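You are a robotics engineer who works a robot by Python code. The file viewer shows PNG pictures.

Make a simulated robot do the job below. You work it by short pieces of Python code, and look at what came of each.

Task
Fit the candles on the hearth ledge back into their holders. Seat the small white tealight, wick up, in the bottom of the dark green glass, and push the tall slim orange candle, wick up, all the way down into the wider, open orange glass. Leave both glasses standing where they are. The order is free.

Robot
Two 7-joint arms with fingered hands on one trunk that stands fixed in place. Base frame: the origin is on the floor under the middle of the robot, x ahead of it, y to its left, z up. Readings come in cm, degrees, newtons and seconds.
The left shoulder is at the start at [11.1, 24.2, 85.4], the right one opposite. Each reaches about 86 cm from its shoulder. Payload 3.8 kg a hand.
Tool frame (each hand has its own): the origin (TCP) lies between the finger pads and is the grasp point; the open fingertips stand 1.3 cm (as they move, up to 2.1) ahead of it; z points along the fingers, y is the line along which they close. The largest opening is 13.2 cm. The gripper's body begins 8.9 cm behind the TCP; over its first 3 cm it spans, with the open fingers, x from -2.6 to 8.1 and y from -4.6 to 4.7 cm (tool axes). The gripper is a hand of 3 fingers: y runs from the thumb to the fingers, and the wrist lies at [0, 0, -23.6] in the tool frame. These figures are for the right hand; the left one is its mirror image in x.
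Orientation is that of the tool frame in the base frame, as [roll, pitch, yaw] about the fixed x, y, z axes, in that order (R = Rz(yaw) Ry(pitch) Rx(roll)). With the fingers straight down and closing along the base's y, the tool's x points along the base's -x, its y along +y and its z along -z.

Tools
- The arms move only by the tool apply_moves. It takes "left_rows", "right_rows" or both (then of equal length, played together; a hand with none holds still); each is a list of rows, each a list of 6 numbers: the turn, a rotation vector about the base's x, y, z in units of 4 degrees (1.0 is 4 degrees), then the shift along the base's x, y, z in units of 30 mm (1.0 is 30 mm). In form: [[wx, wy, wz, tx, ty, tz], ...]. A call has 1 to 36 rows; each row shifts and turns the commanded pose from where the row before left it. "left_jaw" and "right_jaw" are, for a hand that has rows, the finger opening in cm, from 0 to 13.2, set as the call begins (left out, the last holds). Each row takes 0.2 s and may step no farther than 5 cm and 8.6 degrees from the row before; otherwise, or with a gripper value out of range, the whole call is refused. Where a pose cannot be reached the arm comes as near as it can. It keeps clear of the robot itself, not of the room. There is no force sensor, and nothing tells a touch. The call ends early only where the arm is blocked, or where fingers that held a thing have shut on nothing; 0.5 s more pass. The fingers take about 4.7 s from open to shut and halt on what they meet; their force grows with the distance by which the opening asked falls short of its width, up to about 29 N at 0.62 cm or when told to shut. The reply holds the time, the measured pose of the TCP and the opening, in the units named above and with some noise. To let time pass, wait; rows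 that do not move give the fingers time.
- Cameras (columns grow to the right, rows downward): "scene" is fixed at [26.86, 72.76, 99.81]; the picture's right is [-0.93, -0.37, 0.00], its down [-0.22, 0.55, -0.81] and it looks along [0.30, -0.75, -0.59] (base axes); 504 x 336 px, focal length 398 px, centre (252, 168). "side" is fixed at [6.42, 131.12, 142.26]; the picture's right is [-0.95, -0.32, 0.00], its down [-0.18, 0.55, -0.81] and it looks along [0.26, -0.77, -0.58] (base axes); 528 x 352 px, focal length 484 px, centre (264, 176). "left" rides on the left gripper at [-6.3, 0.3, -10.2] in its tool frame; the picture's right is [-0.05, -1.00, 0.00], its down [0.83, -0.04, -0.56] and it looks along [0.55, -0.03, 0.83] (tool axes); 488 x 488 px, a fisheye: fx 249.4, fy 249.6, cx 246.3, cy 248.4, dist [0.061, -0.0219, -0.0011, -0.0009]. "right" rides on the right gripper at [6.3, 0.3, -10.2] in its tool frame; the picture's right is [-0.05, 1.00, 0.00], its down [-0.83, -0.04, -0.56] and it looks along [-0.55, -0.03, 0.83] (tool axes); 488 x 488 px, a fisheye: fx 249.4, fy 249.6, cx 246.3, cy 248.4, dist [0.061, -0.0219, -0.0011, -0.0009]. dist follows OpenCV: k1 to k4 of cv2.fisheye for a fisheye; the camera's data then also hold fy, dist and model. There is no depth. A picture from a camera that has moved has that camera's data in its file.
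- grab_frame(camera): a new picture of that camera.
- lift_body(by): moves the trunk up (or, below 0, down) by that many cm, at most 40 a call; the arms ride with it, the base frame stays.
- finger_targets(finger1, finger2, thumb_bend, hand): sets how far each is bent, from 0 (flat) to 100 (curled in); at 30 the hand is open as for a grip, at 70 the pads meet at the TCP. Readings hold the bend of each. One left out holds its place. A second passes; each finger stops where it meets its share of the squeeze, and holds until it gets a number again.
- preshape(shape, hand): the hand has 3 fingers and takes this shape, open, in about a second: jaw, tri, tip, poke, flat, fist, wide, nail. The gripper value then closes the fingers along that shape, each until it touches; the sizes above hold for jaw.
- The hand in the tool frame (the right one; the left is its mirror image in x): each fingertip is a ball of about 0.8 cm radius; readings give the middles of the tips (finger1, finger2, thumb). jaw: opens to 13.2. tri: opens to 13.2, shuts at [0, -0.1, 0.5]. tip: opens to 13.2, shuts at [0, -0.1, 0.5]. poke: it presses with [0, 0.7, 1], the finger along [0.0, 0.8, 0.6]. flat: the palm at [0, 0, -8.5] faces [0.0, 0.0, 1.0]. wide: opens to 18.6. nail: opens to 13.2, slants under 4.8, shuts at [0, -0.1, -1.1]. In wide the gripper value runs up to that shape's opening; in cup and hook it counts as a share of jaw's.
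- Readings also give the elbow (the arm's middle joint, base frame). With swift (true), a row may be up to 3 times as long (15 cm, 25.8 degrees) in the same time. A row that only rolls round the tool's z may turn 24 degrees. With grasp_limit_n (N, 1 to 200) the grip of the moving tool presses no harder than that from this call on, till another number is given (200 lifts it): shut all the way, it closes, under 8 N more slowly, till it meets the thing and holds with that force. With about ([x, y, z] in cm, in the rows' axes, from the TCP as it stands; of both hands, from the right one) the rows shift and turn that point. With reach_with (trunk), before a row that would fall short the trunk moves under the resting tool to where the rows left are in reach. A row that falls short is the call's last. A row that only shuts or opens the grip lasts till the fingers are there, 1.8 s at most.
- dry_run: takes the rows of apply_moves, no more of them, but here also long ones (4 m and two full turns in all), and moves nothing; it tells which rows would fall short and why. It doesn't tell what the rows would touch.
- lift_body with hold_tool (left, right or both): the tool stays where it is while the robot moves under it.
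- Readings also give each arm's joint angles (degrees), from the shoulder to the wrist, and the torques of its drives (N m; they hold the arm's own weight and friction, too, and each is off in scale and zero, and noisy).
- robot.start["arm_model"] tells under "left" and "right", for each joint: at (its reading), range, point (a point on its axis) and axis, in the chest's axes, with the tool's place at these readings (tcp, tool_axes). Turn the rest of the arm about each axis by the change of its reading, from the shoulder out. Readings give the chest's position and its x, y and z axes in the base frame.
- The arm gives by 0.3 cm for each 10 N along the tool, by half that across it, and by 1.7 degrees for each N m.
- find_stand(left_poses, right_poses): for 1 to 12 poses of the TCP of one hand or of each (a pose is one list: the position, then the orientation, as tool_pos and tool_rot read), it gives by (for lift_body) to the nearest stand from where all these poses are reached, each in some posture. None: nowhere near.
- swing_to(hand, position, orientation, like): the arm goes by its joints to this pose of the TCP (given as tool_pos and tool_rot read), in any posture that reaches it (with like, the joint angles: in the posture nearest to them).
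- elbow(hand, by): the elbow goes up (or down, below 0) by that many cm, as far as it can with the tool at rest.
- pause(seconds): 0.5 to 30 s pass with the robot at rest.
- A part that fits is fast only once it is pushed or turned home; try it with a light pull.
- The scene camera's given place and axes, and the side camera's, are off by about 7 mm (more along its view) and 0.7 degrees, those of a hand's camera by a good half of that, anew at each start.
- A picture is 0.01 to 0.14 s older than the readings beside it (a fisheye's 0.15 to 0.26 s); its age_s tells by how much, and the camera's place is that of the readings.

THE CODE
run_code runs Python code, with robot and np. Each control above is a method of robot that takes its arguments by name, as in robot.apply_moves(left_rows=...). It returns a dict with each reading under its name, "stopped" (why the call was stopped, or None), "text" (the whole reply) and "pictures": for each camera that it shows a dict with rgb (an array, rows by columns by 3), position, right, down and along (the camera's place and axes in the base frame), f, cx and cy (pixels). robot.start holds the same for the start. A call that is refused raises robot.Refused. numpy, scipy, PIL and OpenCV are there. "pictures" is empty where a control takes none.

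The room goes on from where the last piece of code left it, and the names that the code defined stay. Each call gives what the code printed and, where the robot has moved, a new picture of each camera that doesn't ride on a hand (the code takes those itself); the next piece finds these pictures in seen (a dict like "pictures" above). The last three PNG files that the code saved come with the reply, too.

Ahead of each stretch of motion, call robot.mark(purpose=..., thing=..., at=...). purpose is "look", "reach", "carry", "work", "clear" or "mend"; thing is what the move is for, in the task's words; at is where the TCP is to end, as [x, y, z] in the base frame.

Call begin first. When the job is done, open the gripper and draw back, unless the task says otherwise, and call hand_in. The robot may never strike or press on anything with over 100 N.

Request:
begin()

```text
The code runs in /workdir/runs/start0.
clock: 0.0
left_tool_pos: [35.36, 33.2, 72.59]
left_tool_rot: [180.0, 0.0, -179.9]
left_finger_gap: 13.18
left_shape: jaw
left_bend: [30.0, 30.0, 30.0]
left_fingertips: [[-1.19, 7.45, 0.44], [1.19, 7.36, 0.46], [-0.06, -7.51, 0.4]]
left_joint angles: [36.2, 90.6, 32.5, 137.5, 108.5, -110.7, 149.8]
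left_joint torques: [4.04, 8.63, 3.95, -1.1, -0.16, 0.13, 0.02]
left_elbow: [19.21, 55.71, 84.67]
right_tool_pos: [48.25, -6.42, 74.8]
right_tool_rot: [179.9, 0.0, 179.9]
right_finger_gap: 13.2
right_shape: jaw
right_bend: [30.0, 30.0, 30.0]
right_fingertips: [[1.17, 7.45, 0.47], [-1.25, 7.4, 0.49], [-0.04, -7.47, 0.38]]
right_joint angles: [118.0, 48.3, -46.7, 109.5, 94.2, -115.2, -2.6]
right_joint torques: [21.16, 3.7, 5.33, -0.49, 0.14, 0.04, -0.25]
right_elbow: [44.1, -33.07, 85.41]
trunk travel left (down, up): [-16.7, 31.4]
chest position: [8.51, 0.03, 87.27]
chest axes: [[0.7634, -0.0002, -0.646], [0.0002, 1.0, 0.0], [0.646, -0.0001, 0.7634]]
at 0 s; pictures: scene, side
```

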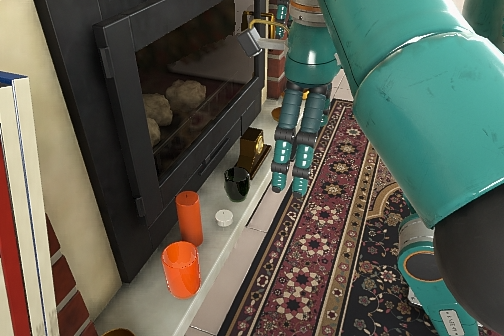

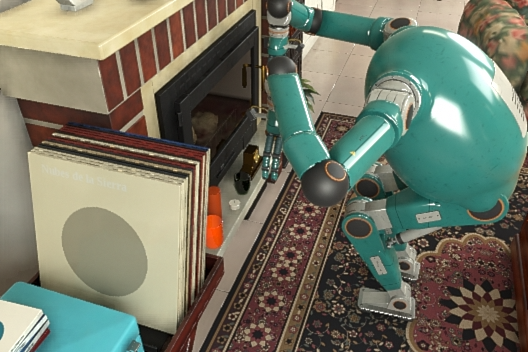

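```python
from PIL import Image
import cv2, json
print(robot.start.keys())
print(robot.start['arm_model'])
P0={}
for c in ['scene','side','left','right']:
    r=robot.grab_frame(camera=c)
    p=r['pictures'][c]; P0[c]=p
    print(c,{k:v for k,v in p.items() if k!='rgb'})
def up(p,box,s,name):
    im=Image.fromarray(np.asarray(p['rgb']).astype('uint8')).crop(box)
    im=im.resize((im.width*s,im.height*s),Image.BICUBIC); im.save(name)
up(P0['scene'],(130,120,300,320),5,'a.png')
up(P0['left'],(0,0,488,488),2,'l.png')
up(P0['right'],(0,0,488,488),2,'r.png')
```

```text
dict_keys(['stopped', 'text', 'clock', 'left_tool_pos', 'left_tool_rot', 'left_finger_gap', 'left_shape', 'left_bend', 'left_fingertips', 'left_joint angles', 'left_joint torques', 'left_elbow', 'right_tool_pos', 'right_tool_rot', 'right_finger_gap', 'right_shape', 'right_bend', 'right_fingertips', 'right_joint angles', 'right_joint torques', 'right_elbow', 'trunk travel left (down, up)', 'chest position', 'chest axes', 'pictures', 'arm_model'])
{'left': {'at': [36.15, 90.6, 32.52, 137.51, 108.47, -110.72, 149.85], 'range': [[-66.0, 170.0], [-23.0, 147.0], [-147.0, 147.0], [2.0, 144.0], [-164.0, 164.0], [-115.0, 115.0], [-172.0, 172.0]], 'point': [[2.0, 17.39, 0.0], [3.2, 24.17, 0.38], [4.83, 33.69, 0.98], [9.75, 55.52, 5.12], [12.15, 49.52, 12.71], [14.79, 33.15, 24.32], [18.34, 33.15, 20.12]], 'axis': [[0.0, -0.9553, -0.2955], [0.8075, -0.1743, 0.5636], [-0.1684, -0.9837, -0.063], [0.9108, -0.1309, -0.3915], [-0.1303, 0.8087, -0.5736], [-0.66, -0.5025, -0.5584], [-0.6459, 0.0, 0.7634]], 'slides': [False, False, False, False, False, False, False], 'tcp': [30.05, 33.15, 6.28], 'tool_axes': [[-0.7634, -0.0002, -0.6459], [-0.0002, 1.0, -0.0002], [0.6459, 0.0, -0.7634]]}, 'right': {'at': [117.95, 48.28, -46.71,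 109.52, 94.22, -115.17, -2.56], 'range': [[-66.0, 170.0], [-23.0, 147.0], [-147.0, 147.0], [2.0, 144.0], [-164.0, 164.0], [-115.0, 115.0], [-172.0, 172.0]], 'point': [[2.0, -17.39, 0.0], [3.8, -23.41, 2.86], [11.12, -27.03, 8.05], [28.22, -33.04, 21.81], [28.03, -24.66, 27.21], [23.12, -6.36, 34.31], [26.67, -6.36, 30.12]], 'axis': [[0.0, -0.9553, 0.2955], [0.4687, -0.261, -0.8439], [0.7564, -0.3747, 0.5361], [-0.654, -0.42, 0.6292], [-0.2427, 0.9043, 0.3513], [0.7627, -0.0459, 0.6452], [0.6458, -0.0003, -0.7635]], 'slides': [False, False, False, False, False, False, False], 'tcp': [38.38, -6.37, 16.27], 'tool_axes': [[-0.7635, 0.0013, -0.6458], [0.0012, 1.0, 0.0006], [0.6458, -0.0003, -0.7635]]}}
scene {'position': array([26.86, 72.76, 99.81]), 'right': array([-0.9298, -0.3681,  0.    ]), 'down': array([-0.2173,  0.5489, -0.8072]), 'along': array([ 0.2971, -0.7505, -0.5903]), 'f': 398.4, 'cx': 252.0, 'cy': 168.0, 'age_s': 0.122}
side {'position': array([  6.42, 131.12, 142.26]), 'right': array([-0.9482, -0.3175,  0.    ]), 'down': array([-0.1842,  0.5499, -0.8147]), 'along': array([ 0.2587, -0.7725, -0.5799]), 'f': 483.6, 'cx': 264.0, 'cy': 176.0, 'age_s': 0.111}
left {'position': array([41.82, 33.34, 82.8 ]), 'right': array([ 0.0525, -0.9986, -0.    ]), 'down': array([-0.8314, -0.0437,  0.554 ]), 'along': array([-0.5533, -0.0291, -0.8325]), 'f': 249.4, 'cx': 246.3, 'cy': 248.4, 'fy': 249.6, 'dist': array([ 0.061 , -0.0219, -0.0011, -0.0009]), 'model': 'fisheye', 'age_s': 0.221}
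right {'position': array([41.98, -5.91, 84.94]), 'right': array([ 5.230e-02,  9.987e-01, -5.000e-04]), 'down': array([ 0.8309, -0.0431,  0.5546]), 'along': array([ 0.5538, -0.0294, -0.8321]), 'f': 249.4, 'cx': 246.3, 'cy': 248.4, 'fy': 249.6, 'dist': array([ 0.061 , -0.0219, -0.0011, -0.0009]), 'model': 'fisheye', 'age_s': 0.17}
at 0 s; pictures: a.png, l.png, r.png
```

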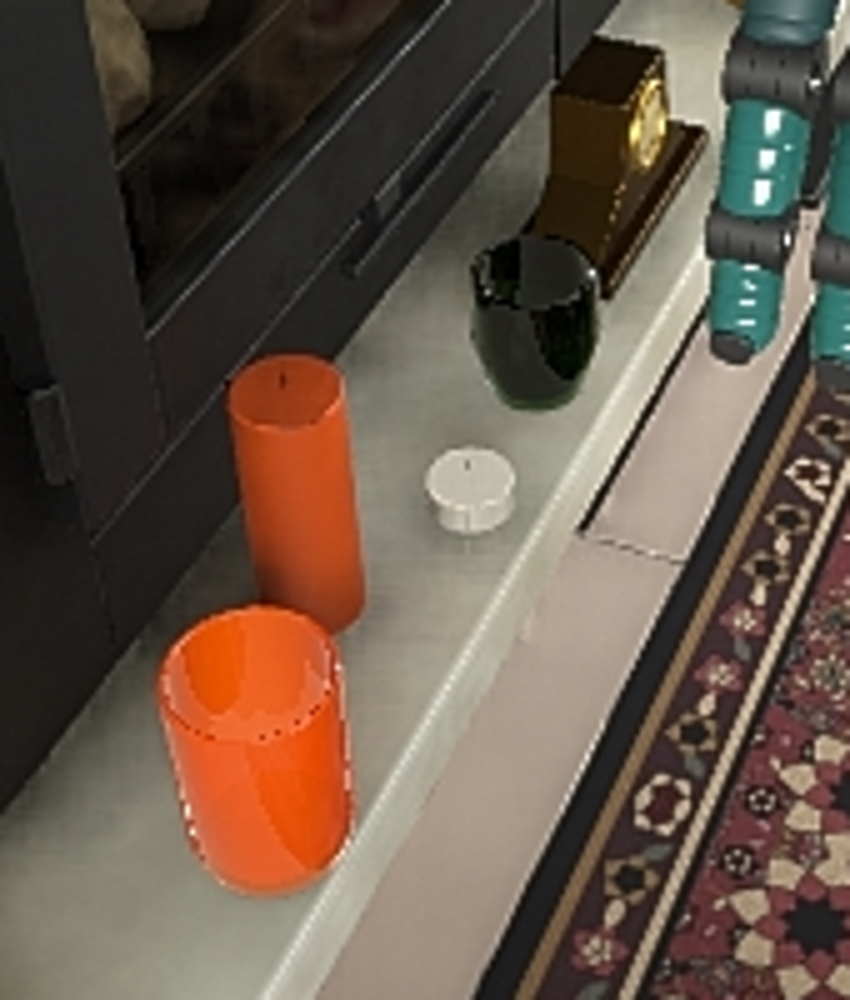

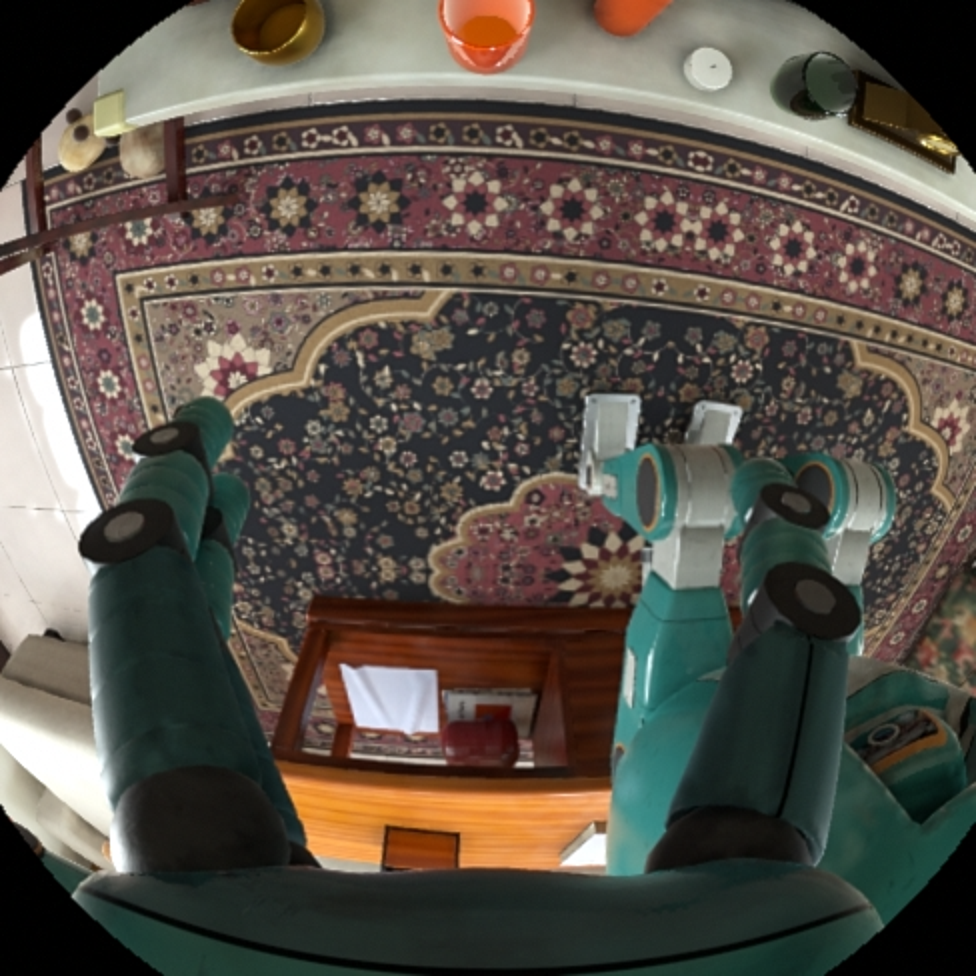

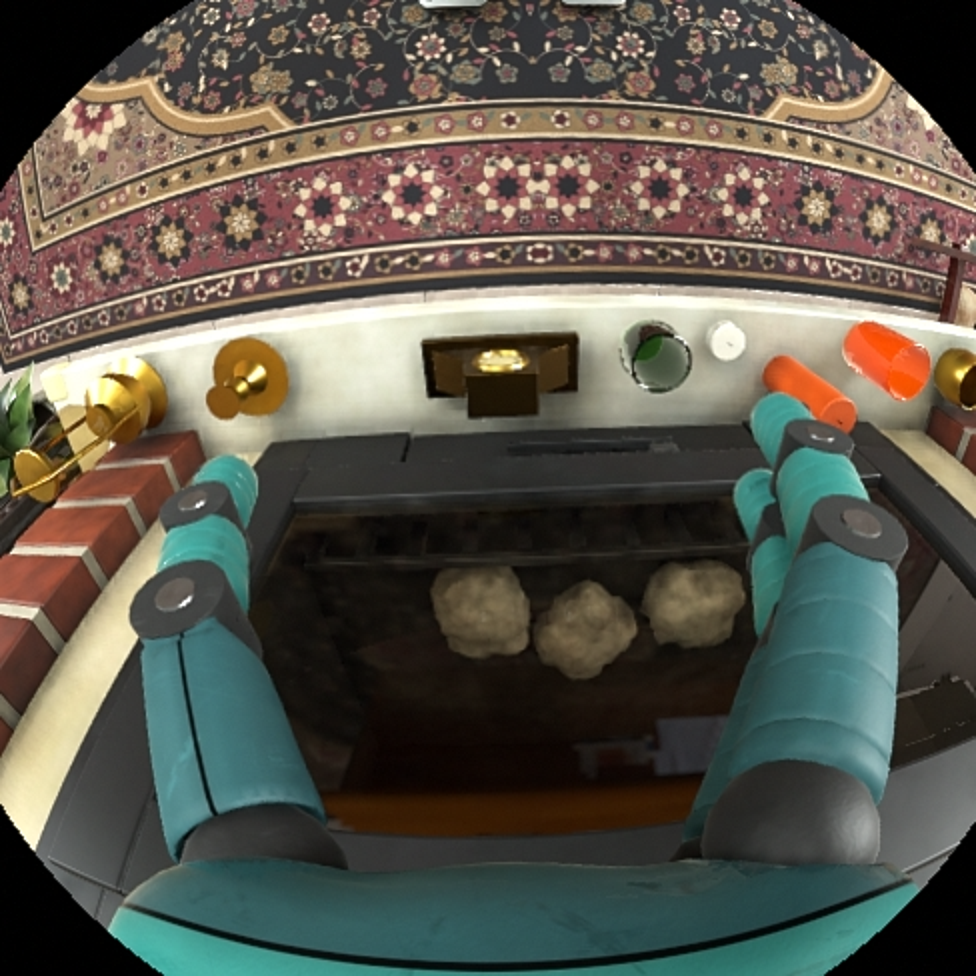

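```python
def ray(p,u,v):
    if p.get('model')=='fisheye':
        K=np.array([[p['f'],0,p['cx']],[0,p['fy'],p['cy']],[0,0,1.]])
        xd=(u-p['cx'])/p['f']; yd=(v-p['cy'])/p['fy']
        td=np.hypot(xd,yd); k=p['dist']; t=td
        for _ in range(20):
            t=td/(1+k[0]*t**2+k[1]*t**4+k[2]*t**6+k[3]*t**8)
        s=np.sin(t)/max(td,1e-9)
        d=xd*s*p['right']+yd*s*p['down']+np.cos(t)*p['along']
    else:
        d=(u-p['cx'])/p['f']*p['right']+(v-p['cy'])/p['f']*p['down']+p['along']
    return np.array(p['position'],float),d/np.linalg.norm(d)
def proj(p,X):
    X=np.atleast_2d(np.array(X,float))-p['position']
    x=X@p['right'];y=X@p['down'];z=X@p['along']
    if p.get('model')=='fisheye':
        r=np.hypot(x,y);t=np.arctan2(r,z);k=p['dist']
        td=t*(1+k[0]*t**2+k[1]*t**4+k[2]*t**6+k[3]*t**8)
        return np.c_[p['cx']+p['f']*td*x/r,p['cy']+p['fy']*td*y/r]
    return np.c_[p['cx']+p['f']*x/z,p['cy']+p['f']*y/z]
def tri(obs):
    A=np.zeros((3,3));b=np.zeros(3);R=[]
    for p,u,v in obs:
        o,d=ray(p,u,v);M=np.eye(3)-np.outer(d,d);A+=M;b+=M@o;R.append((o,M))
    X=np.linalg.solve(A,b)
    return X.round(2),[round(float(np.linalg.norm(M@(X-o))),2) for o,M in R]
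def onz(p,u,v,z):
    o,d=ray(p,u,v);return o+d*(z-o[2])/d[2]
from PIL import ImageDraw
def zoom(p,box,s,name=None,curves=(),step=10):
    im=Image.fromarray(np.asarray(p['rgb']).astype('uint8')).crop(box)
    im=im.resize((im.width*s,im.height*s),Image.BICUBIC)
    d=ImageDraw.Draw(im)
    for x in range((box[0]+step-1)//step*step,box[2],step):
        X=(x-box[0]+.5)*s; d.line([X,0,X,8],fill='cyan'); d.text((X+2,8),str(x),fill='cyan')
    for y in range((box[1]+step-1)//step*step,box[3],step):
        Y=(y-box[1]+.5)*s; d.line([0,Y,8,Y],fill='cyan'); d.text((10,Y-5),str(y),fill='cyan')
    for c in curves:
        q=(proj(p,c)-box[:2]+.5)*s
        for a in q: d.ellipse([a[0]-1,a[1]-1,a[0]+1,a[1]+1],fill='blue')
    if name: im.save(name)
    return im
zoom(P0['right'],(300,140,480,230),7,'r.png')
zoom(P0['left'],(210,0,440,70),6,'l.png')
zoom(P0['side'],(195,150,275,260),9,'a.png')
```

```text
at 0 s; pictures: r.png, l.png, a.png
```

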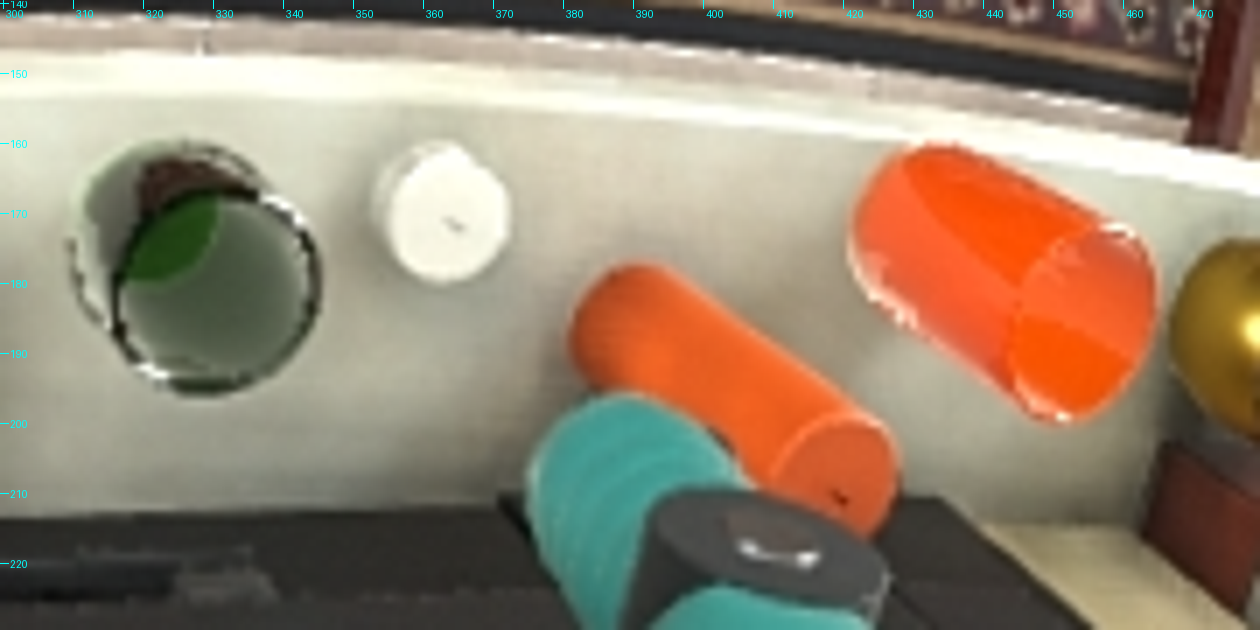

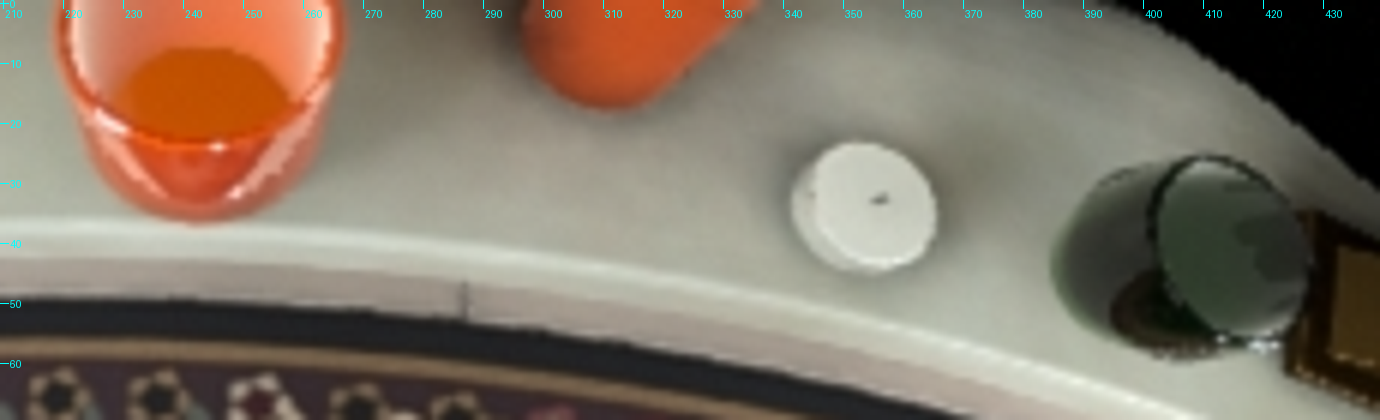

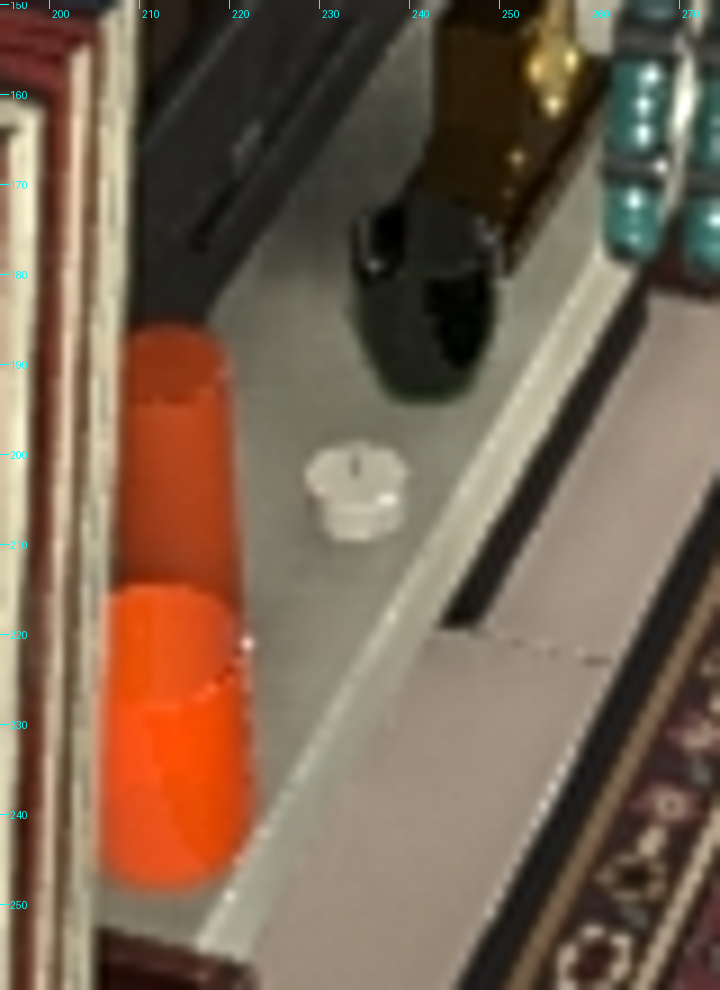

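```python
S,D,L,R_=P0['scene'],P0['side'],P0['left'],P0['right']
def sc(x,y): return (S,130+x/5-.5,120+y/5-.5)
print('tea top',tri([sc(470,476),(L,355.2,33.7),(R_,363.6,170.2),(D,234,202.3)]))
print('tea top',tri([(L,355.2,33.7),(R_,363.6,170.2)]))
print('green rim',tri([sc(534,272),(L,414.5,41.5),(R_,330.5,181.3)]))
print('green rim',tri([(L,414.5,41.5),(R_,330.5,181.3)]))
print('candle top',tri([sc(287,391),(R_,418.5,208.5)]))
print('or rim',tri([sc(251,673),(R_,454,185.5),(L,243,2)]))
zoom(P0['scene'],(150,150,270,310),7,'a.png')
```

```text
tea top (array([55.26, 16.16, 41.49]), [0.56, 0.98, 0.95, 1.2])
tea top (array([55.34, 16.43, 39.47]), [0.26, 0.26])
green rim (array([55.93,  7.93, 45.39]), [0.79, 0.6, 0.52])
green rim (array([55.95,  7.99, 44.36]), [0.15, 0.15])
candle top (array([59.05, 23.53, 50.24]), [0.67, 0.67])
or rim (array([55.26, 34.16, 47.1 ]), [0.44, 0.62, 0.36])
at 0 s; pictures: a.png
```

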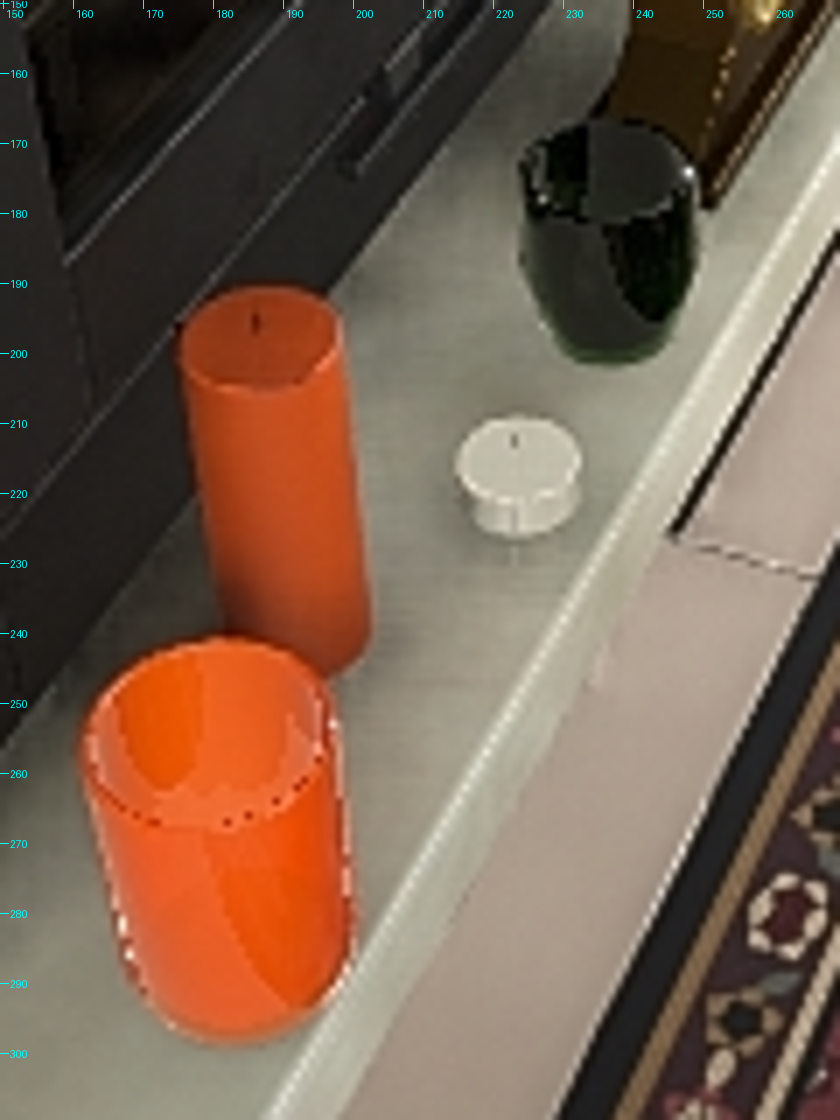

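```python
for uv in [(300,213.5),(370,211),(434,210.5),(137,221),(300,153),(400,157)]:
    print(uv,onz(R_,*uv,38).round(1))
zoom(S,(0,0,340,336),3,'a.png',step=20)
zoom(D,(0,0,340,260),4,'b.png',step=20)
zoom(R_,(100,140,488,440),3,'r.png',step=20)
```

```text
(300, 213.5) [65.   4.2 38. ]
(370, 211) [64.7 20.2 38. ]
(434, 210.5) [64.5 38.6 38. ]
(137, 221) [ 64.6 -31.5  38. ]
(300, 153) [52.2  3.7 38. ]
(400, 157) [52.3 25.3 38. ]
at 0 s; pictures: a.png, b.png, r.png
```

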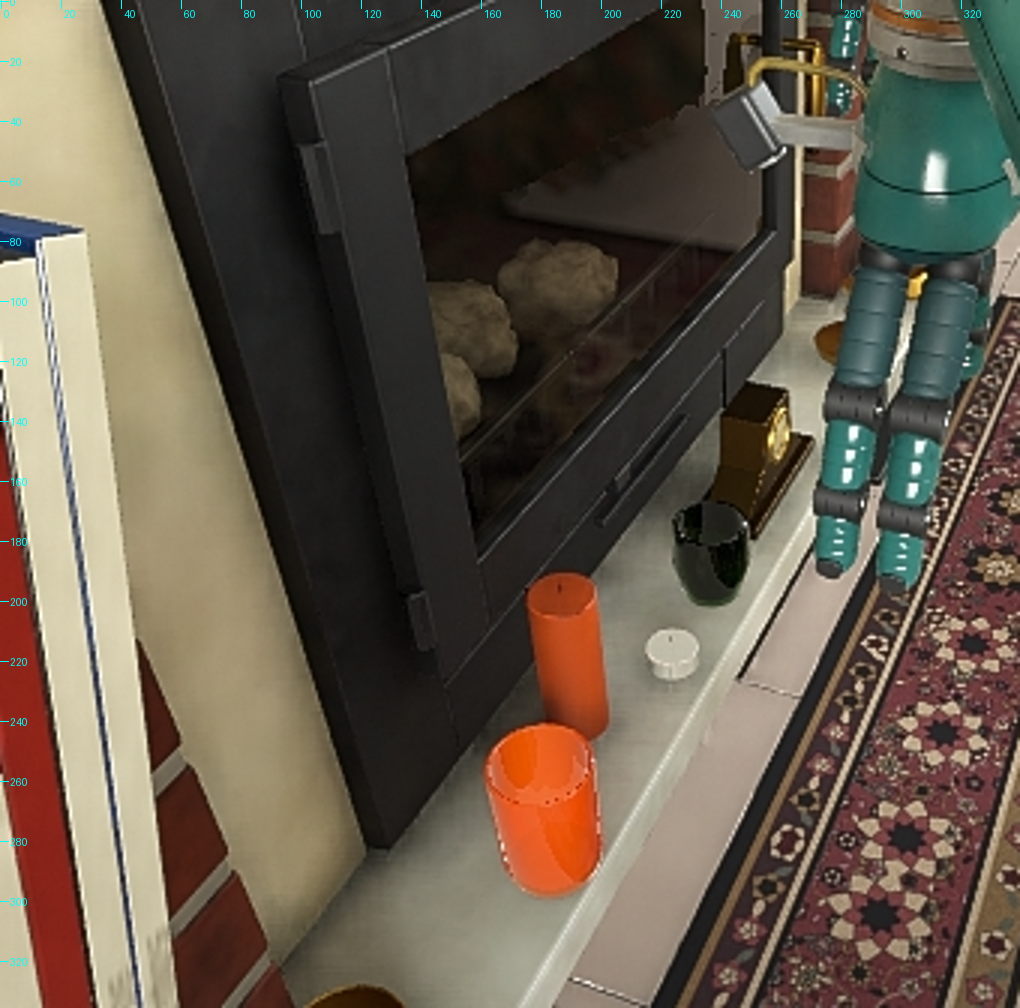

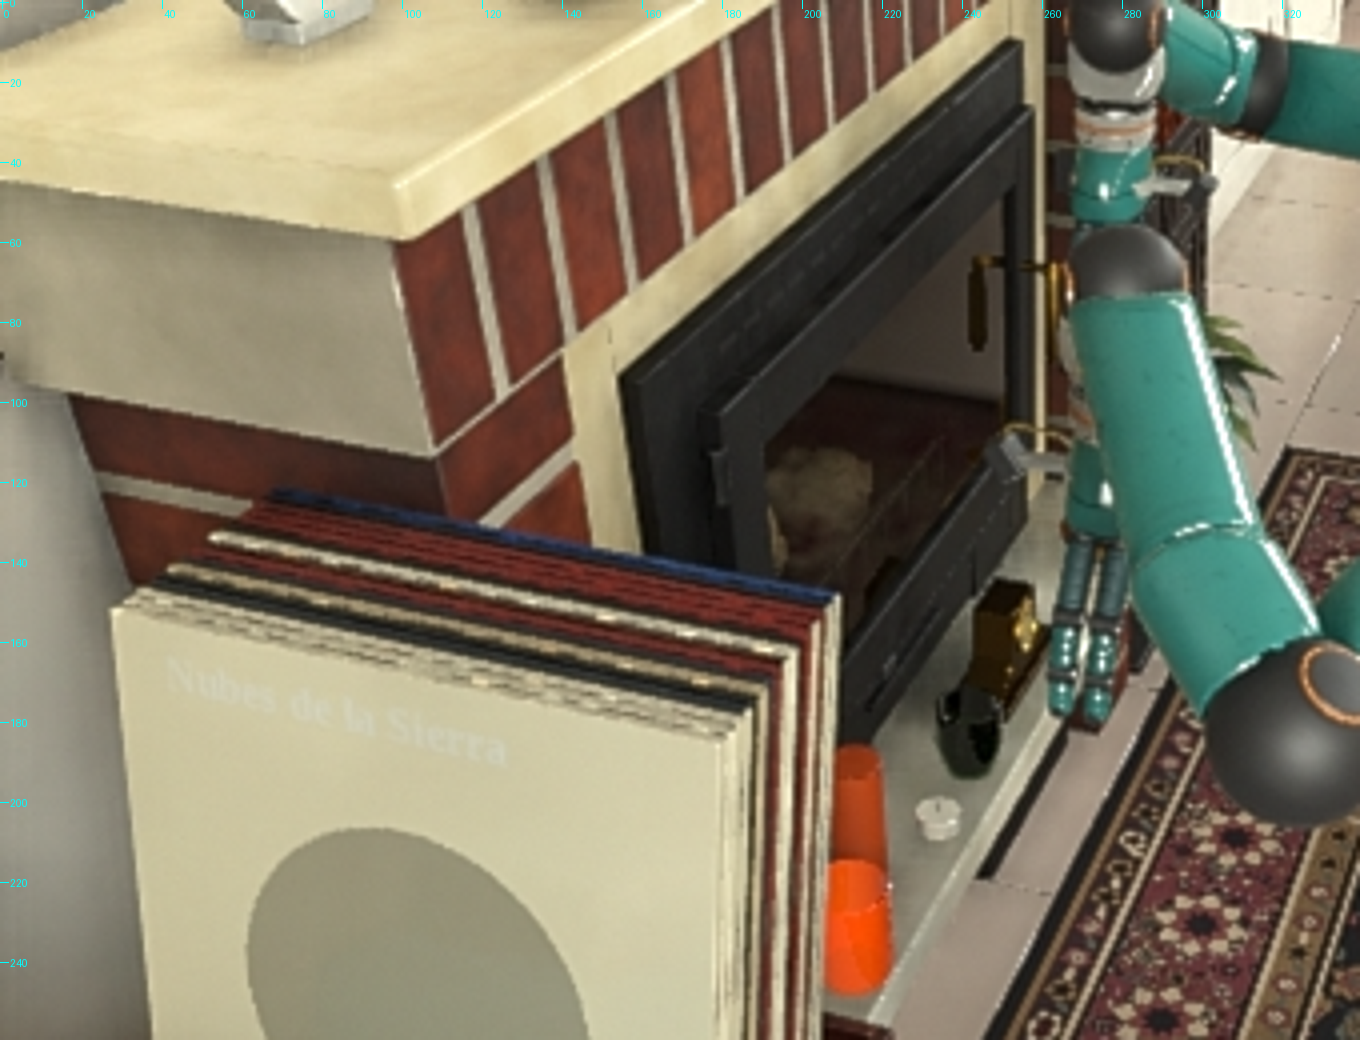

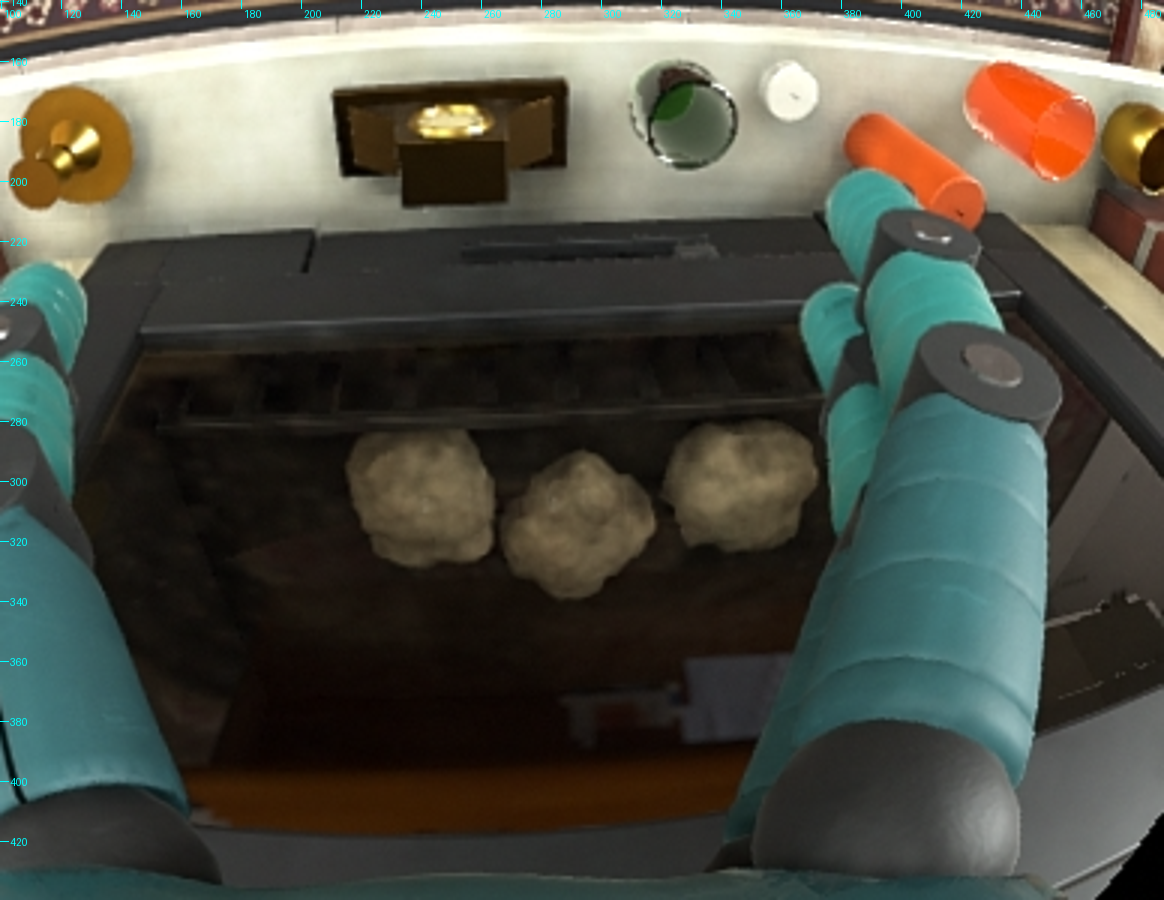

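```python
print(tri([(S,158.8,187.8),(R_,439.2,236.8)]))
print(tri([(S,257.8,75.8),(R_,146.5,249.8)]))
print(tri([(S,128.2,282.8),(R_,434,210.5)]))
print(tri([(S,103.2,26.8),(D,179,103)]))
def onx(p,u,v,x):
    o,d=ray(p,u,v);return o+d*(x-o[0])/d[0]
print(onx(S,103.2,26.8,63.5),onx(D,179,103,63.5),onx(D,158,95,64.7),onx(D,108,113,65),onx(D,99,60,65),onx(D,99,46,65))
for nm,poses in dict(left_poses=[[55.3,16.3,40,180,0,0],[56,8,47,180,0,0],[59,23.5,50,180,0,0],[55.3,34,62,180,0,0],[55.3,34,50,180,0,0]],right_poses=[[55.3,16.3,40,180,0,180],[56,8,47,180,0,180]]).items():
    r=robot.find_stand(**{nm:poses}); print(r['text'])
r=robot.dry_run(left_rows=[[0,0,-45,(55.3-35.4)/3,(16.3-33.2)/3,(58-72.6)/3],[0,0,0,0,0,-6]]);print(r['text'])
r=robot.dry_run(left_rows=[[0,0,45,(55.3-35.4)/3,(16.3-33.2)/3,(58-72.6)/3],[0,0,0,0,0,-6]]);print(r['text'])
r=robot.dry_run(right_rows=[[0,0,0,(55.3-48.25)/3,(16.3+6.4)/3,(58-74.8)/3],[0,0,0,0,0,-6]]);print(r['text'])
```

```text
(array([62.55, 26.95, 54.15]), [0.63, 0.63])
(array([ 61.69, -21.59,  56.25]), [0.95, 0.95])
(array([64.61, 37.74, 39.29]), [0.63, 0.63])
(array([63.39, 31.3 , 84.68]), [0.53, 0.53])
[63.5        31.74350064 84.35870695] [63.5        30.39077515 84.70710402] [64.7        37.96670011 90.30084706] [65.         57.2969566  95.10608664] [ 65.          56.67235753 106.30407399] [ 65.          55.82458978 108.79461136]
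by: 0.0
by: -10.0
left hand would fall short: row 1, 2 (row 1: joint 2 at its end (1 is at the shoulder); short by 3.8 cm and 22.0 degrees; another posture of the arm reaches the last pose; with reach_with the robot looks for a place from which the rows are in reach)
left fingertips at the last pose, as now bent (base frame): [[54.1, 8.9, 39.5], [56.5, 8.9, 39.5], [55.3, 23.8, 39.6]]
left hand would fall short: row 1, 2 (row 1: joint 7 at its end (1 is at the shoulder); short by 25.6 cm and 155.0 degrees; another posture of the arm reaches the last pose; with reach_with the robot looks for a place from which the rows are in reach)
left fingertips at the last pose, as now bent (base frame): [[54.1, 8.9, 39.5], [56.5, 8.9, 39.5], [55.3, 23.8, 39.6]]
every row is in reach
right fingertips at the last pose, as now bent (base frame): [[54.1, 23.7, 39.6], [56.5, 23.7, 39.6], [55.3, 8.8, 39.7]]
at 0 s; pictures: scene, side
```

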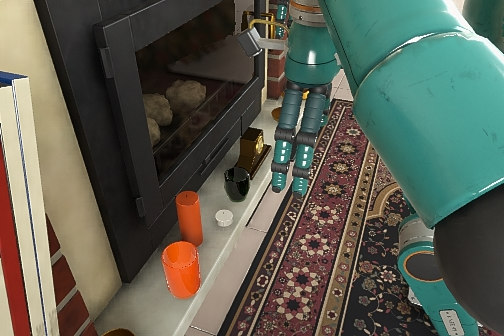

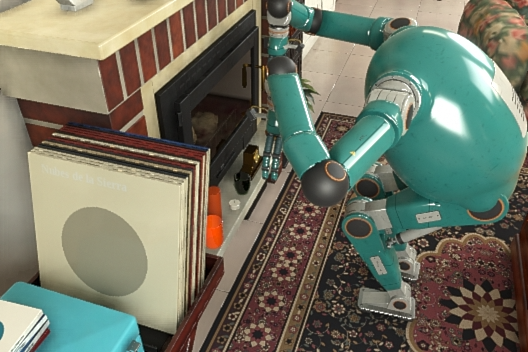

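```python
from scipy.spatial.transform import Rotation as Rot, Slerp
def RR(rpy): return Rot.from_euler('xyz',rpy,degrees=True)
R0=RR([180,0,180])
Rc=Rot.from_euler('y',-35,degrees=True)*R0
Rt=Rot.from_euler('z',-120,degrees=True)*R0
def longrows(p,R,wps):
    rows=[]
    for q,Q in wps:
        rows.append(list((Q*R.inv()).as_rotvec(degrees=True)/4)+list((np.array(q,float)-p)/3)); p=np.array(q,float);R=Q
    return rows
cmd={'left':[np.array(robot.start['left_tool_pos']),RR(robot.start['left_tool_rot'])],'right':[np.array(robot.start['right_tool_pos']),RR(robot.start['right_tool_rot'])]}
wps=[([54.4,23.5,56],Rc),([59,23.5,49.5],Rc),([58,24,61],Rc),([55.3,34,61],Rc),([55.3,34,50],Rc),([52,32,58],Rc),([54.5,16.3,52],Rt),([55.3,16.3,40],Rt),([55.3,16.3,49],Rt),([56,8,49],Rt),([56,8,46],Rt),([52,14,58],Rt)]
print(robot.dry_run(left_rows=longrows(*cmd['left'],wps))['text'])
Rr=Rot.from_euler('z',55,degrees=True)*R0
wps=[([54.5,16.3,52],Rr),([55.3,16.3,40],Rr),([55.3,16.3,49],Rr),([56,8,49],Rr),([56,8,46],Rr)]
print(robot.dry_run(right_rows=longrows(*cmd['right'],wps))['text'])
```

```text
every row is in reach
left fingertips at the last pose, as now bent (base frame): [[57.9, 9.2, 57.5], [59.1, 11.3, 57.5], [45.6, 17.7, 57.6]]
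every row is in reach
right fingertips at the last pose, as now bent (base frame): [[49.2, 11.3, 45.5], [50.6, 13.3, 45.5], [62.1, 3.8, 45.7]]
at 0 s; pictures: scene, side
```

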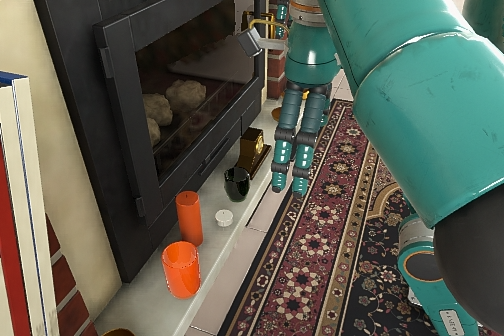

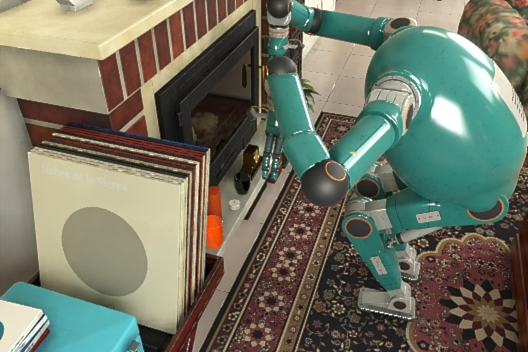

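```python
def plan(hand,wps,vmax=2.5,wmax=6.5,n=None):
    p,R=cmd[hand]
    Ps=[p]+[np.array(w[0],float) for w in wps]; Rs=[R]+[w[1] for w in wps]
    cost=[max(np.linalg.norm(Ps[i+1]-Ps[i])/vmax,np.degrees((Rs[i+1]*Rs[i].inv()).magnitude())/wmax,1e-3) for i in range(len(wps))]
    T=np.r_[0,np.cumsum(cost)]
    if n is None: n=int(np.ceil(T[-1]+2))
    w=np.ones(n)
    if n>=4: w[0]=w[-1]=.35; w[1]=w[-2]=.7
    s=np.r_[0,np.cumsum(w)]/w.sum()*T[-1]; s=np.clip(s,0,T[-1])
    sl=Slerp(T,Rot.concatenate(Rs)); Pa=np.array(Ps)
    pts=[(np.array([np.interp(t,T,Pa[:,k]) for k in range(3)]),sl(t)) for t in s[1:]]
    return longrows(p,R,pts)
def show(r,hand='left'):
    print('stopped',r['stopped'],'t',r['clock'])
    for k in ['tool_pos','tool_rot','finger_gap','bend','fingertips','joint angles','joint torques','elbow']: print(' ',k,r[hand+'_'+k])
    print('  chest',r['chest position'])
def go(hand,wps,jaw=None,vmax=2.5,wmax=6.5,n=None,**kw):
    rows=plan(hand,wps,vmax,wmax,n)
    a={hand+'_rows':[[float(x) for x in r] for r in rows]}
    if jaw is not None: a[hand+'_jaw']=jaw
    r=robot.apply_moves(**a,**kw)
    cmd[hand]=[np.array(wps[-1][0],float),wps[-1][1]]
    show(r,hand); return r
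def grab(c):
    r=robot.grab_frame(camera=c); p=r['pictures'][c]; p['read']={k:v for k,v in r.items() if k not in('pictures','text')}; return p
robot.mark(purpose='reach',thing='tall slim orange candle',at=[53,24.5,57.5])
r=go('left',[([53,24.5,57.5],Rc)],jaw=8.0,vmax=3)
P1={c:grab(c) for c in ['left','scene','right','side']}
up(P1['left'],(0,0,488,488),2,'l.png')
```

```text
stopped None t 2.7
  tool_pos [53.12, 24.29, 57.52]
  tool_rot [179.8, 35.1, 179.7]
  finger_gap 7.77
  bend [46.0, 46.0, 47.0]
  fingertips [[-1.15, 4.68, 0.57], [1.25, 4.68, 0.55], [-0.04, -4.89, 0.37]]
  joint angles [57.3, 70.0, -25.6, 135.8, 35.7, -85.7, 155.2]
  joint torques [6.99, 6.93, 5.05, 2.94, -0.61, 0.27, 0.04]
  elbow [25.52, 50.6, 72.7]
  chest [8.28, 0.02, 87.38]
at 3 s; pictures: scene, side, l.png
```

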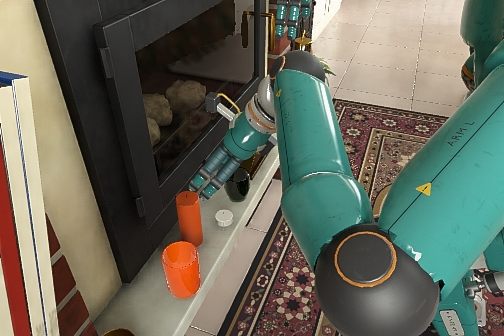

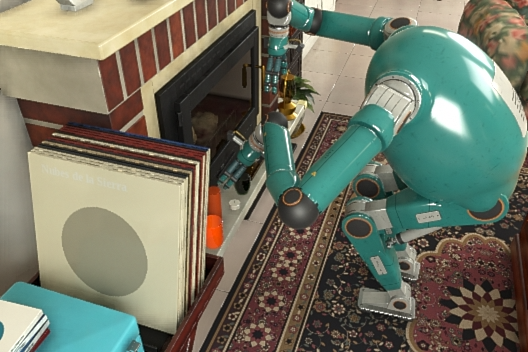

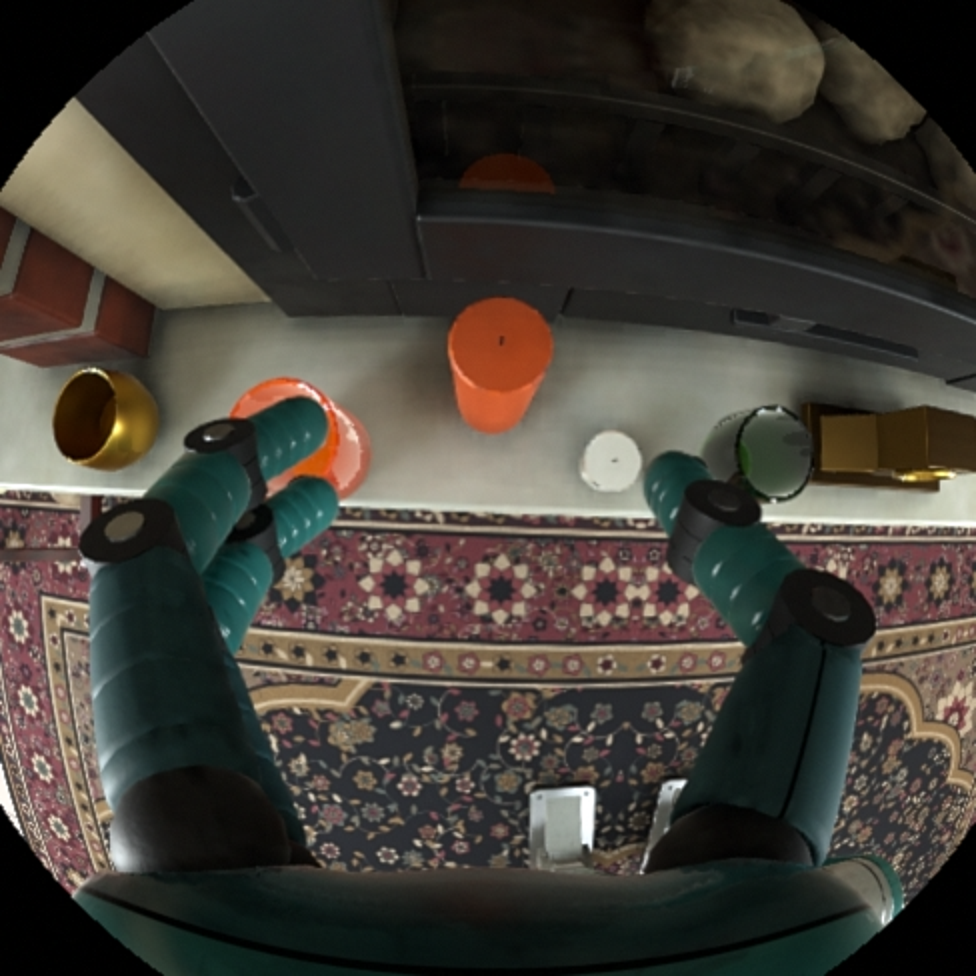

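```python
res=0.25
xs=np.arange(-30,70,res); ys=np.arange(-90,90,res)
GX,GY=np.meshgrid(xs,ys,indexing='ij')
def ortho(p,z=0.5,GX=GX,GY=GY):
    q=proj(p,np.c_[GX.ravel(),GY.ravel(),np.full(GX.size,z)]).astype('float32')
    return cv2.remap(np.asarray(p['rgb']).astype('uint8'),q[:,0].reshape(GX.shape),q[:,1].reshape(GX.shape),cv2.INTER_CUBIC)
V={'L0':P0['left'],'L1':P1['left'],'R0':P0['right'],'S0':P0['scene'],'S1':P1['scene'],'D0':P0['side']}
O={k:ortho(p) for k,p in V.items()}
Image.fromarray(np.vstack([np.hstack([O['L0'],O['L1']]),np.hstack([O['R0'],O['S0']]),np.hstack([O['S1'],O['D0']])])).save('a.png')
zoom(P1['left'],(100,135,420,265),5,'l.png')
```

```text
at 3 s; pictures: a.png, l.png
```

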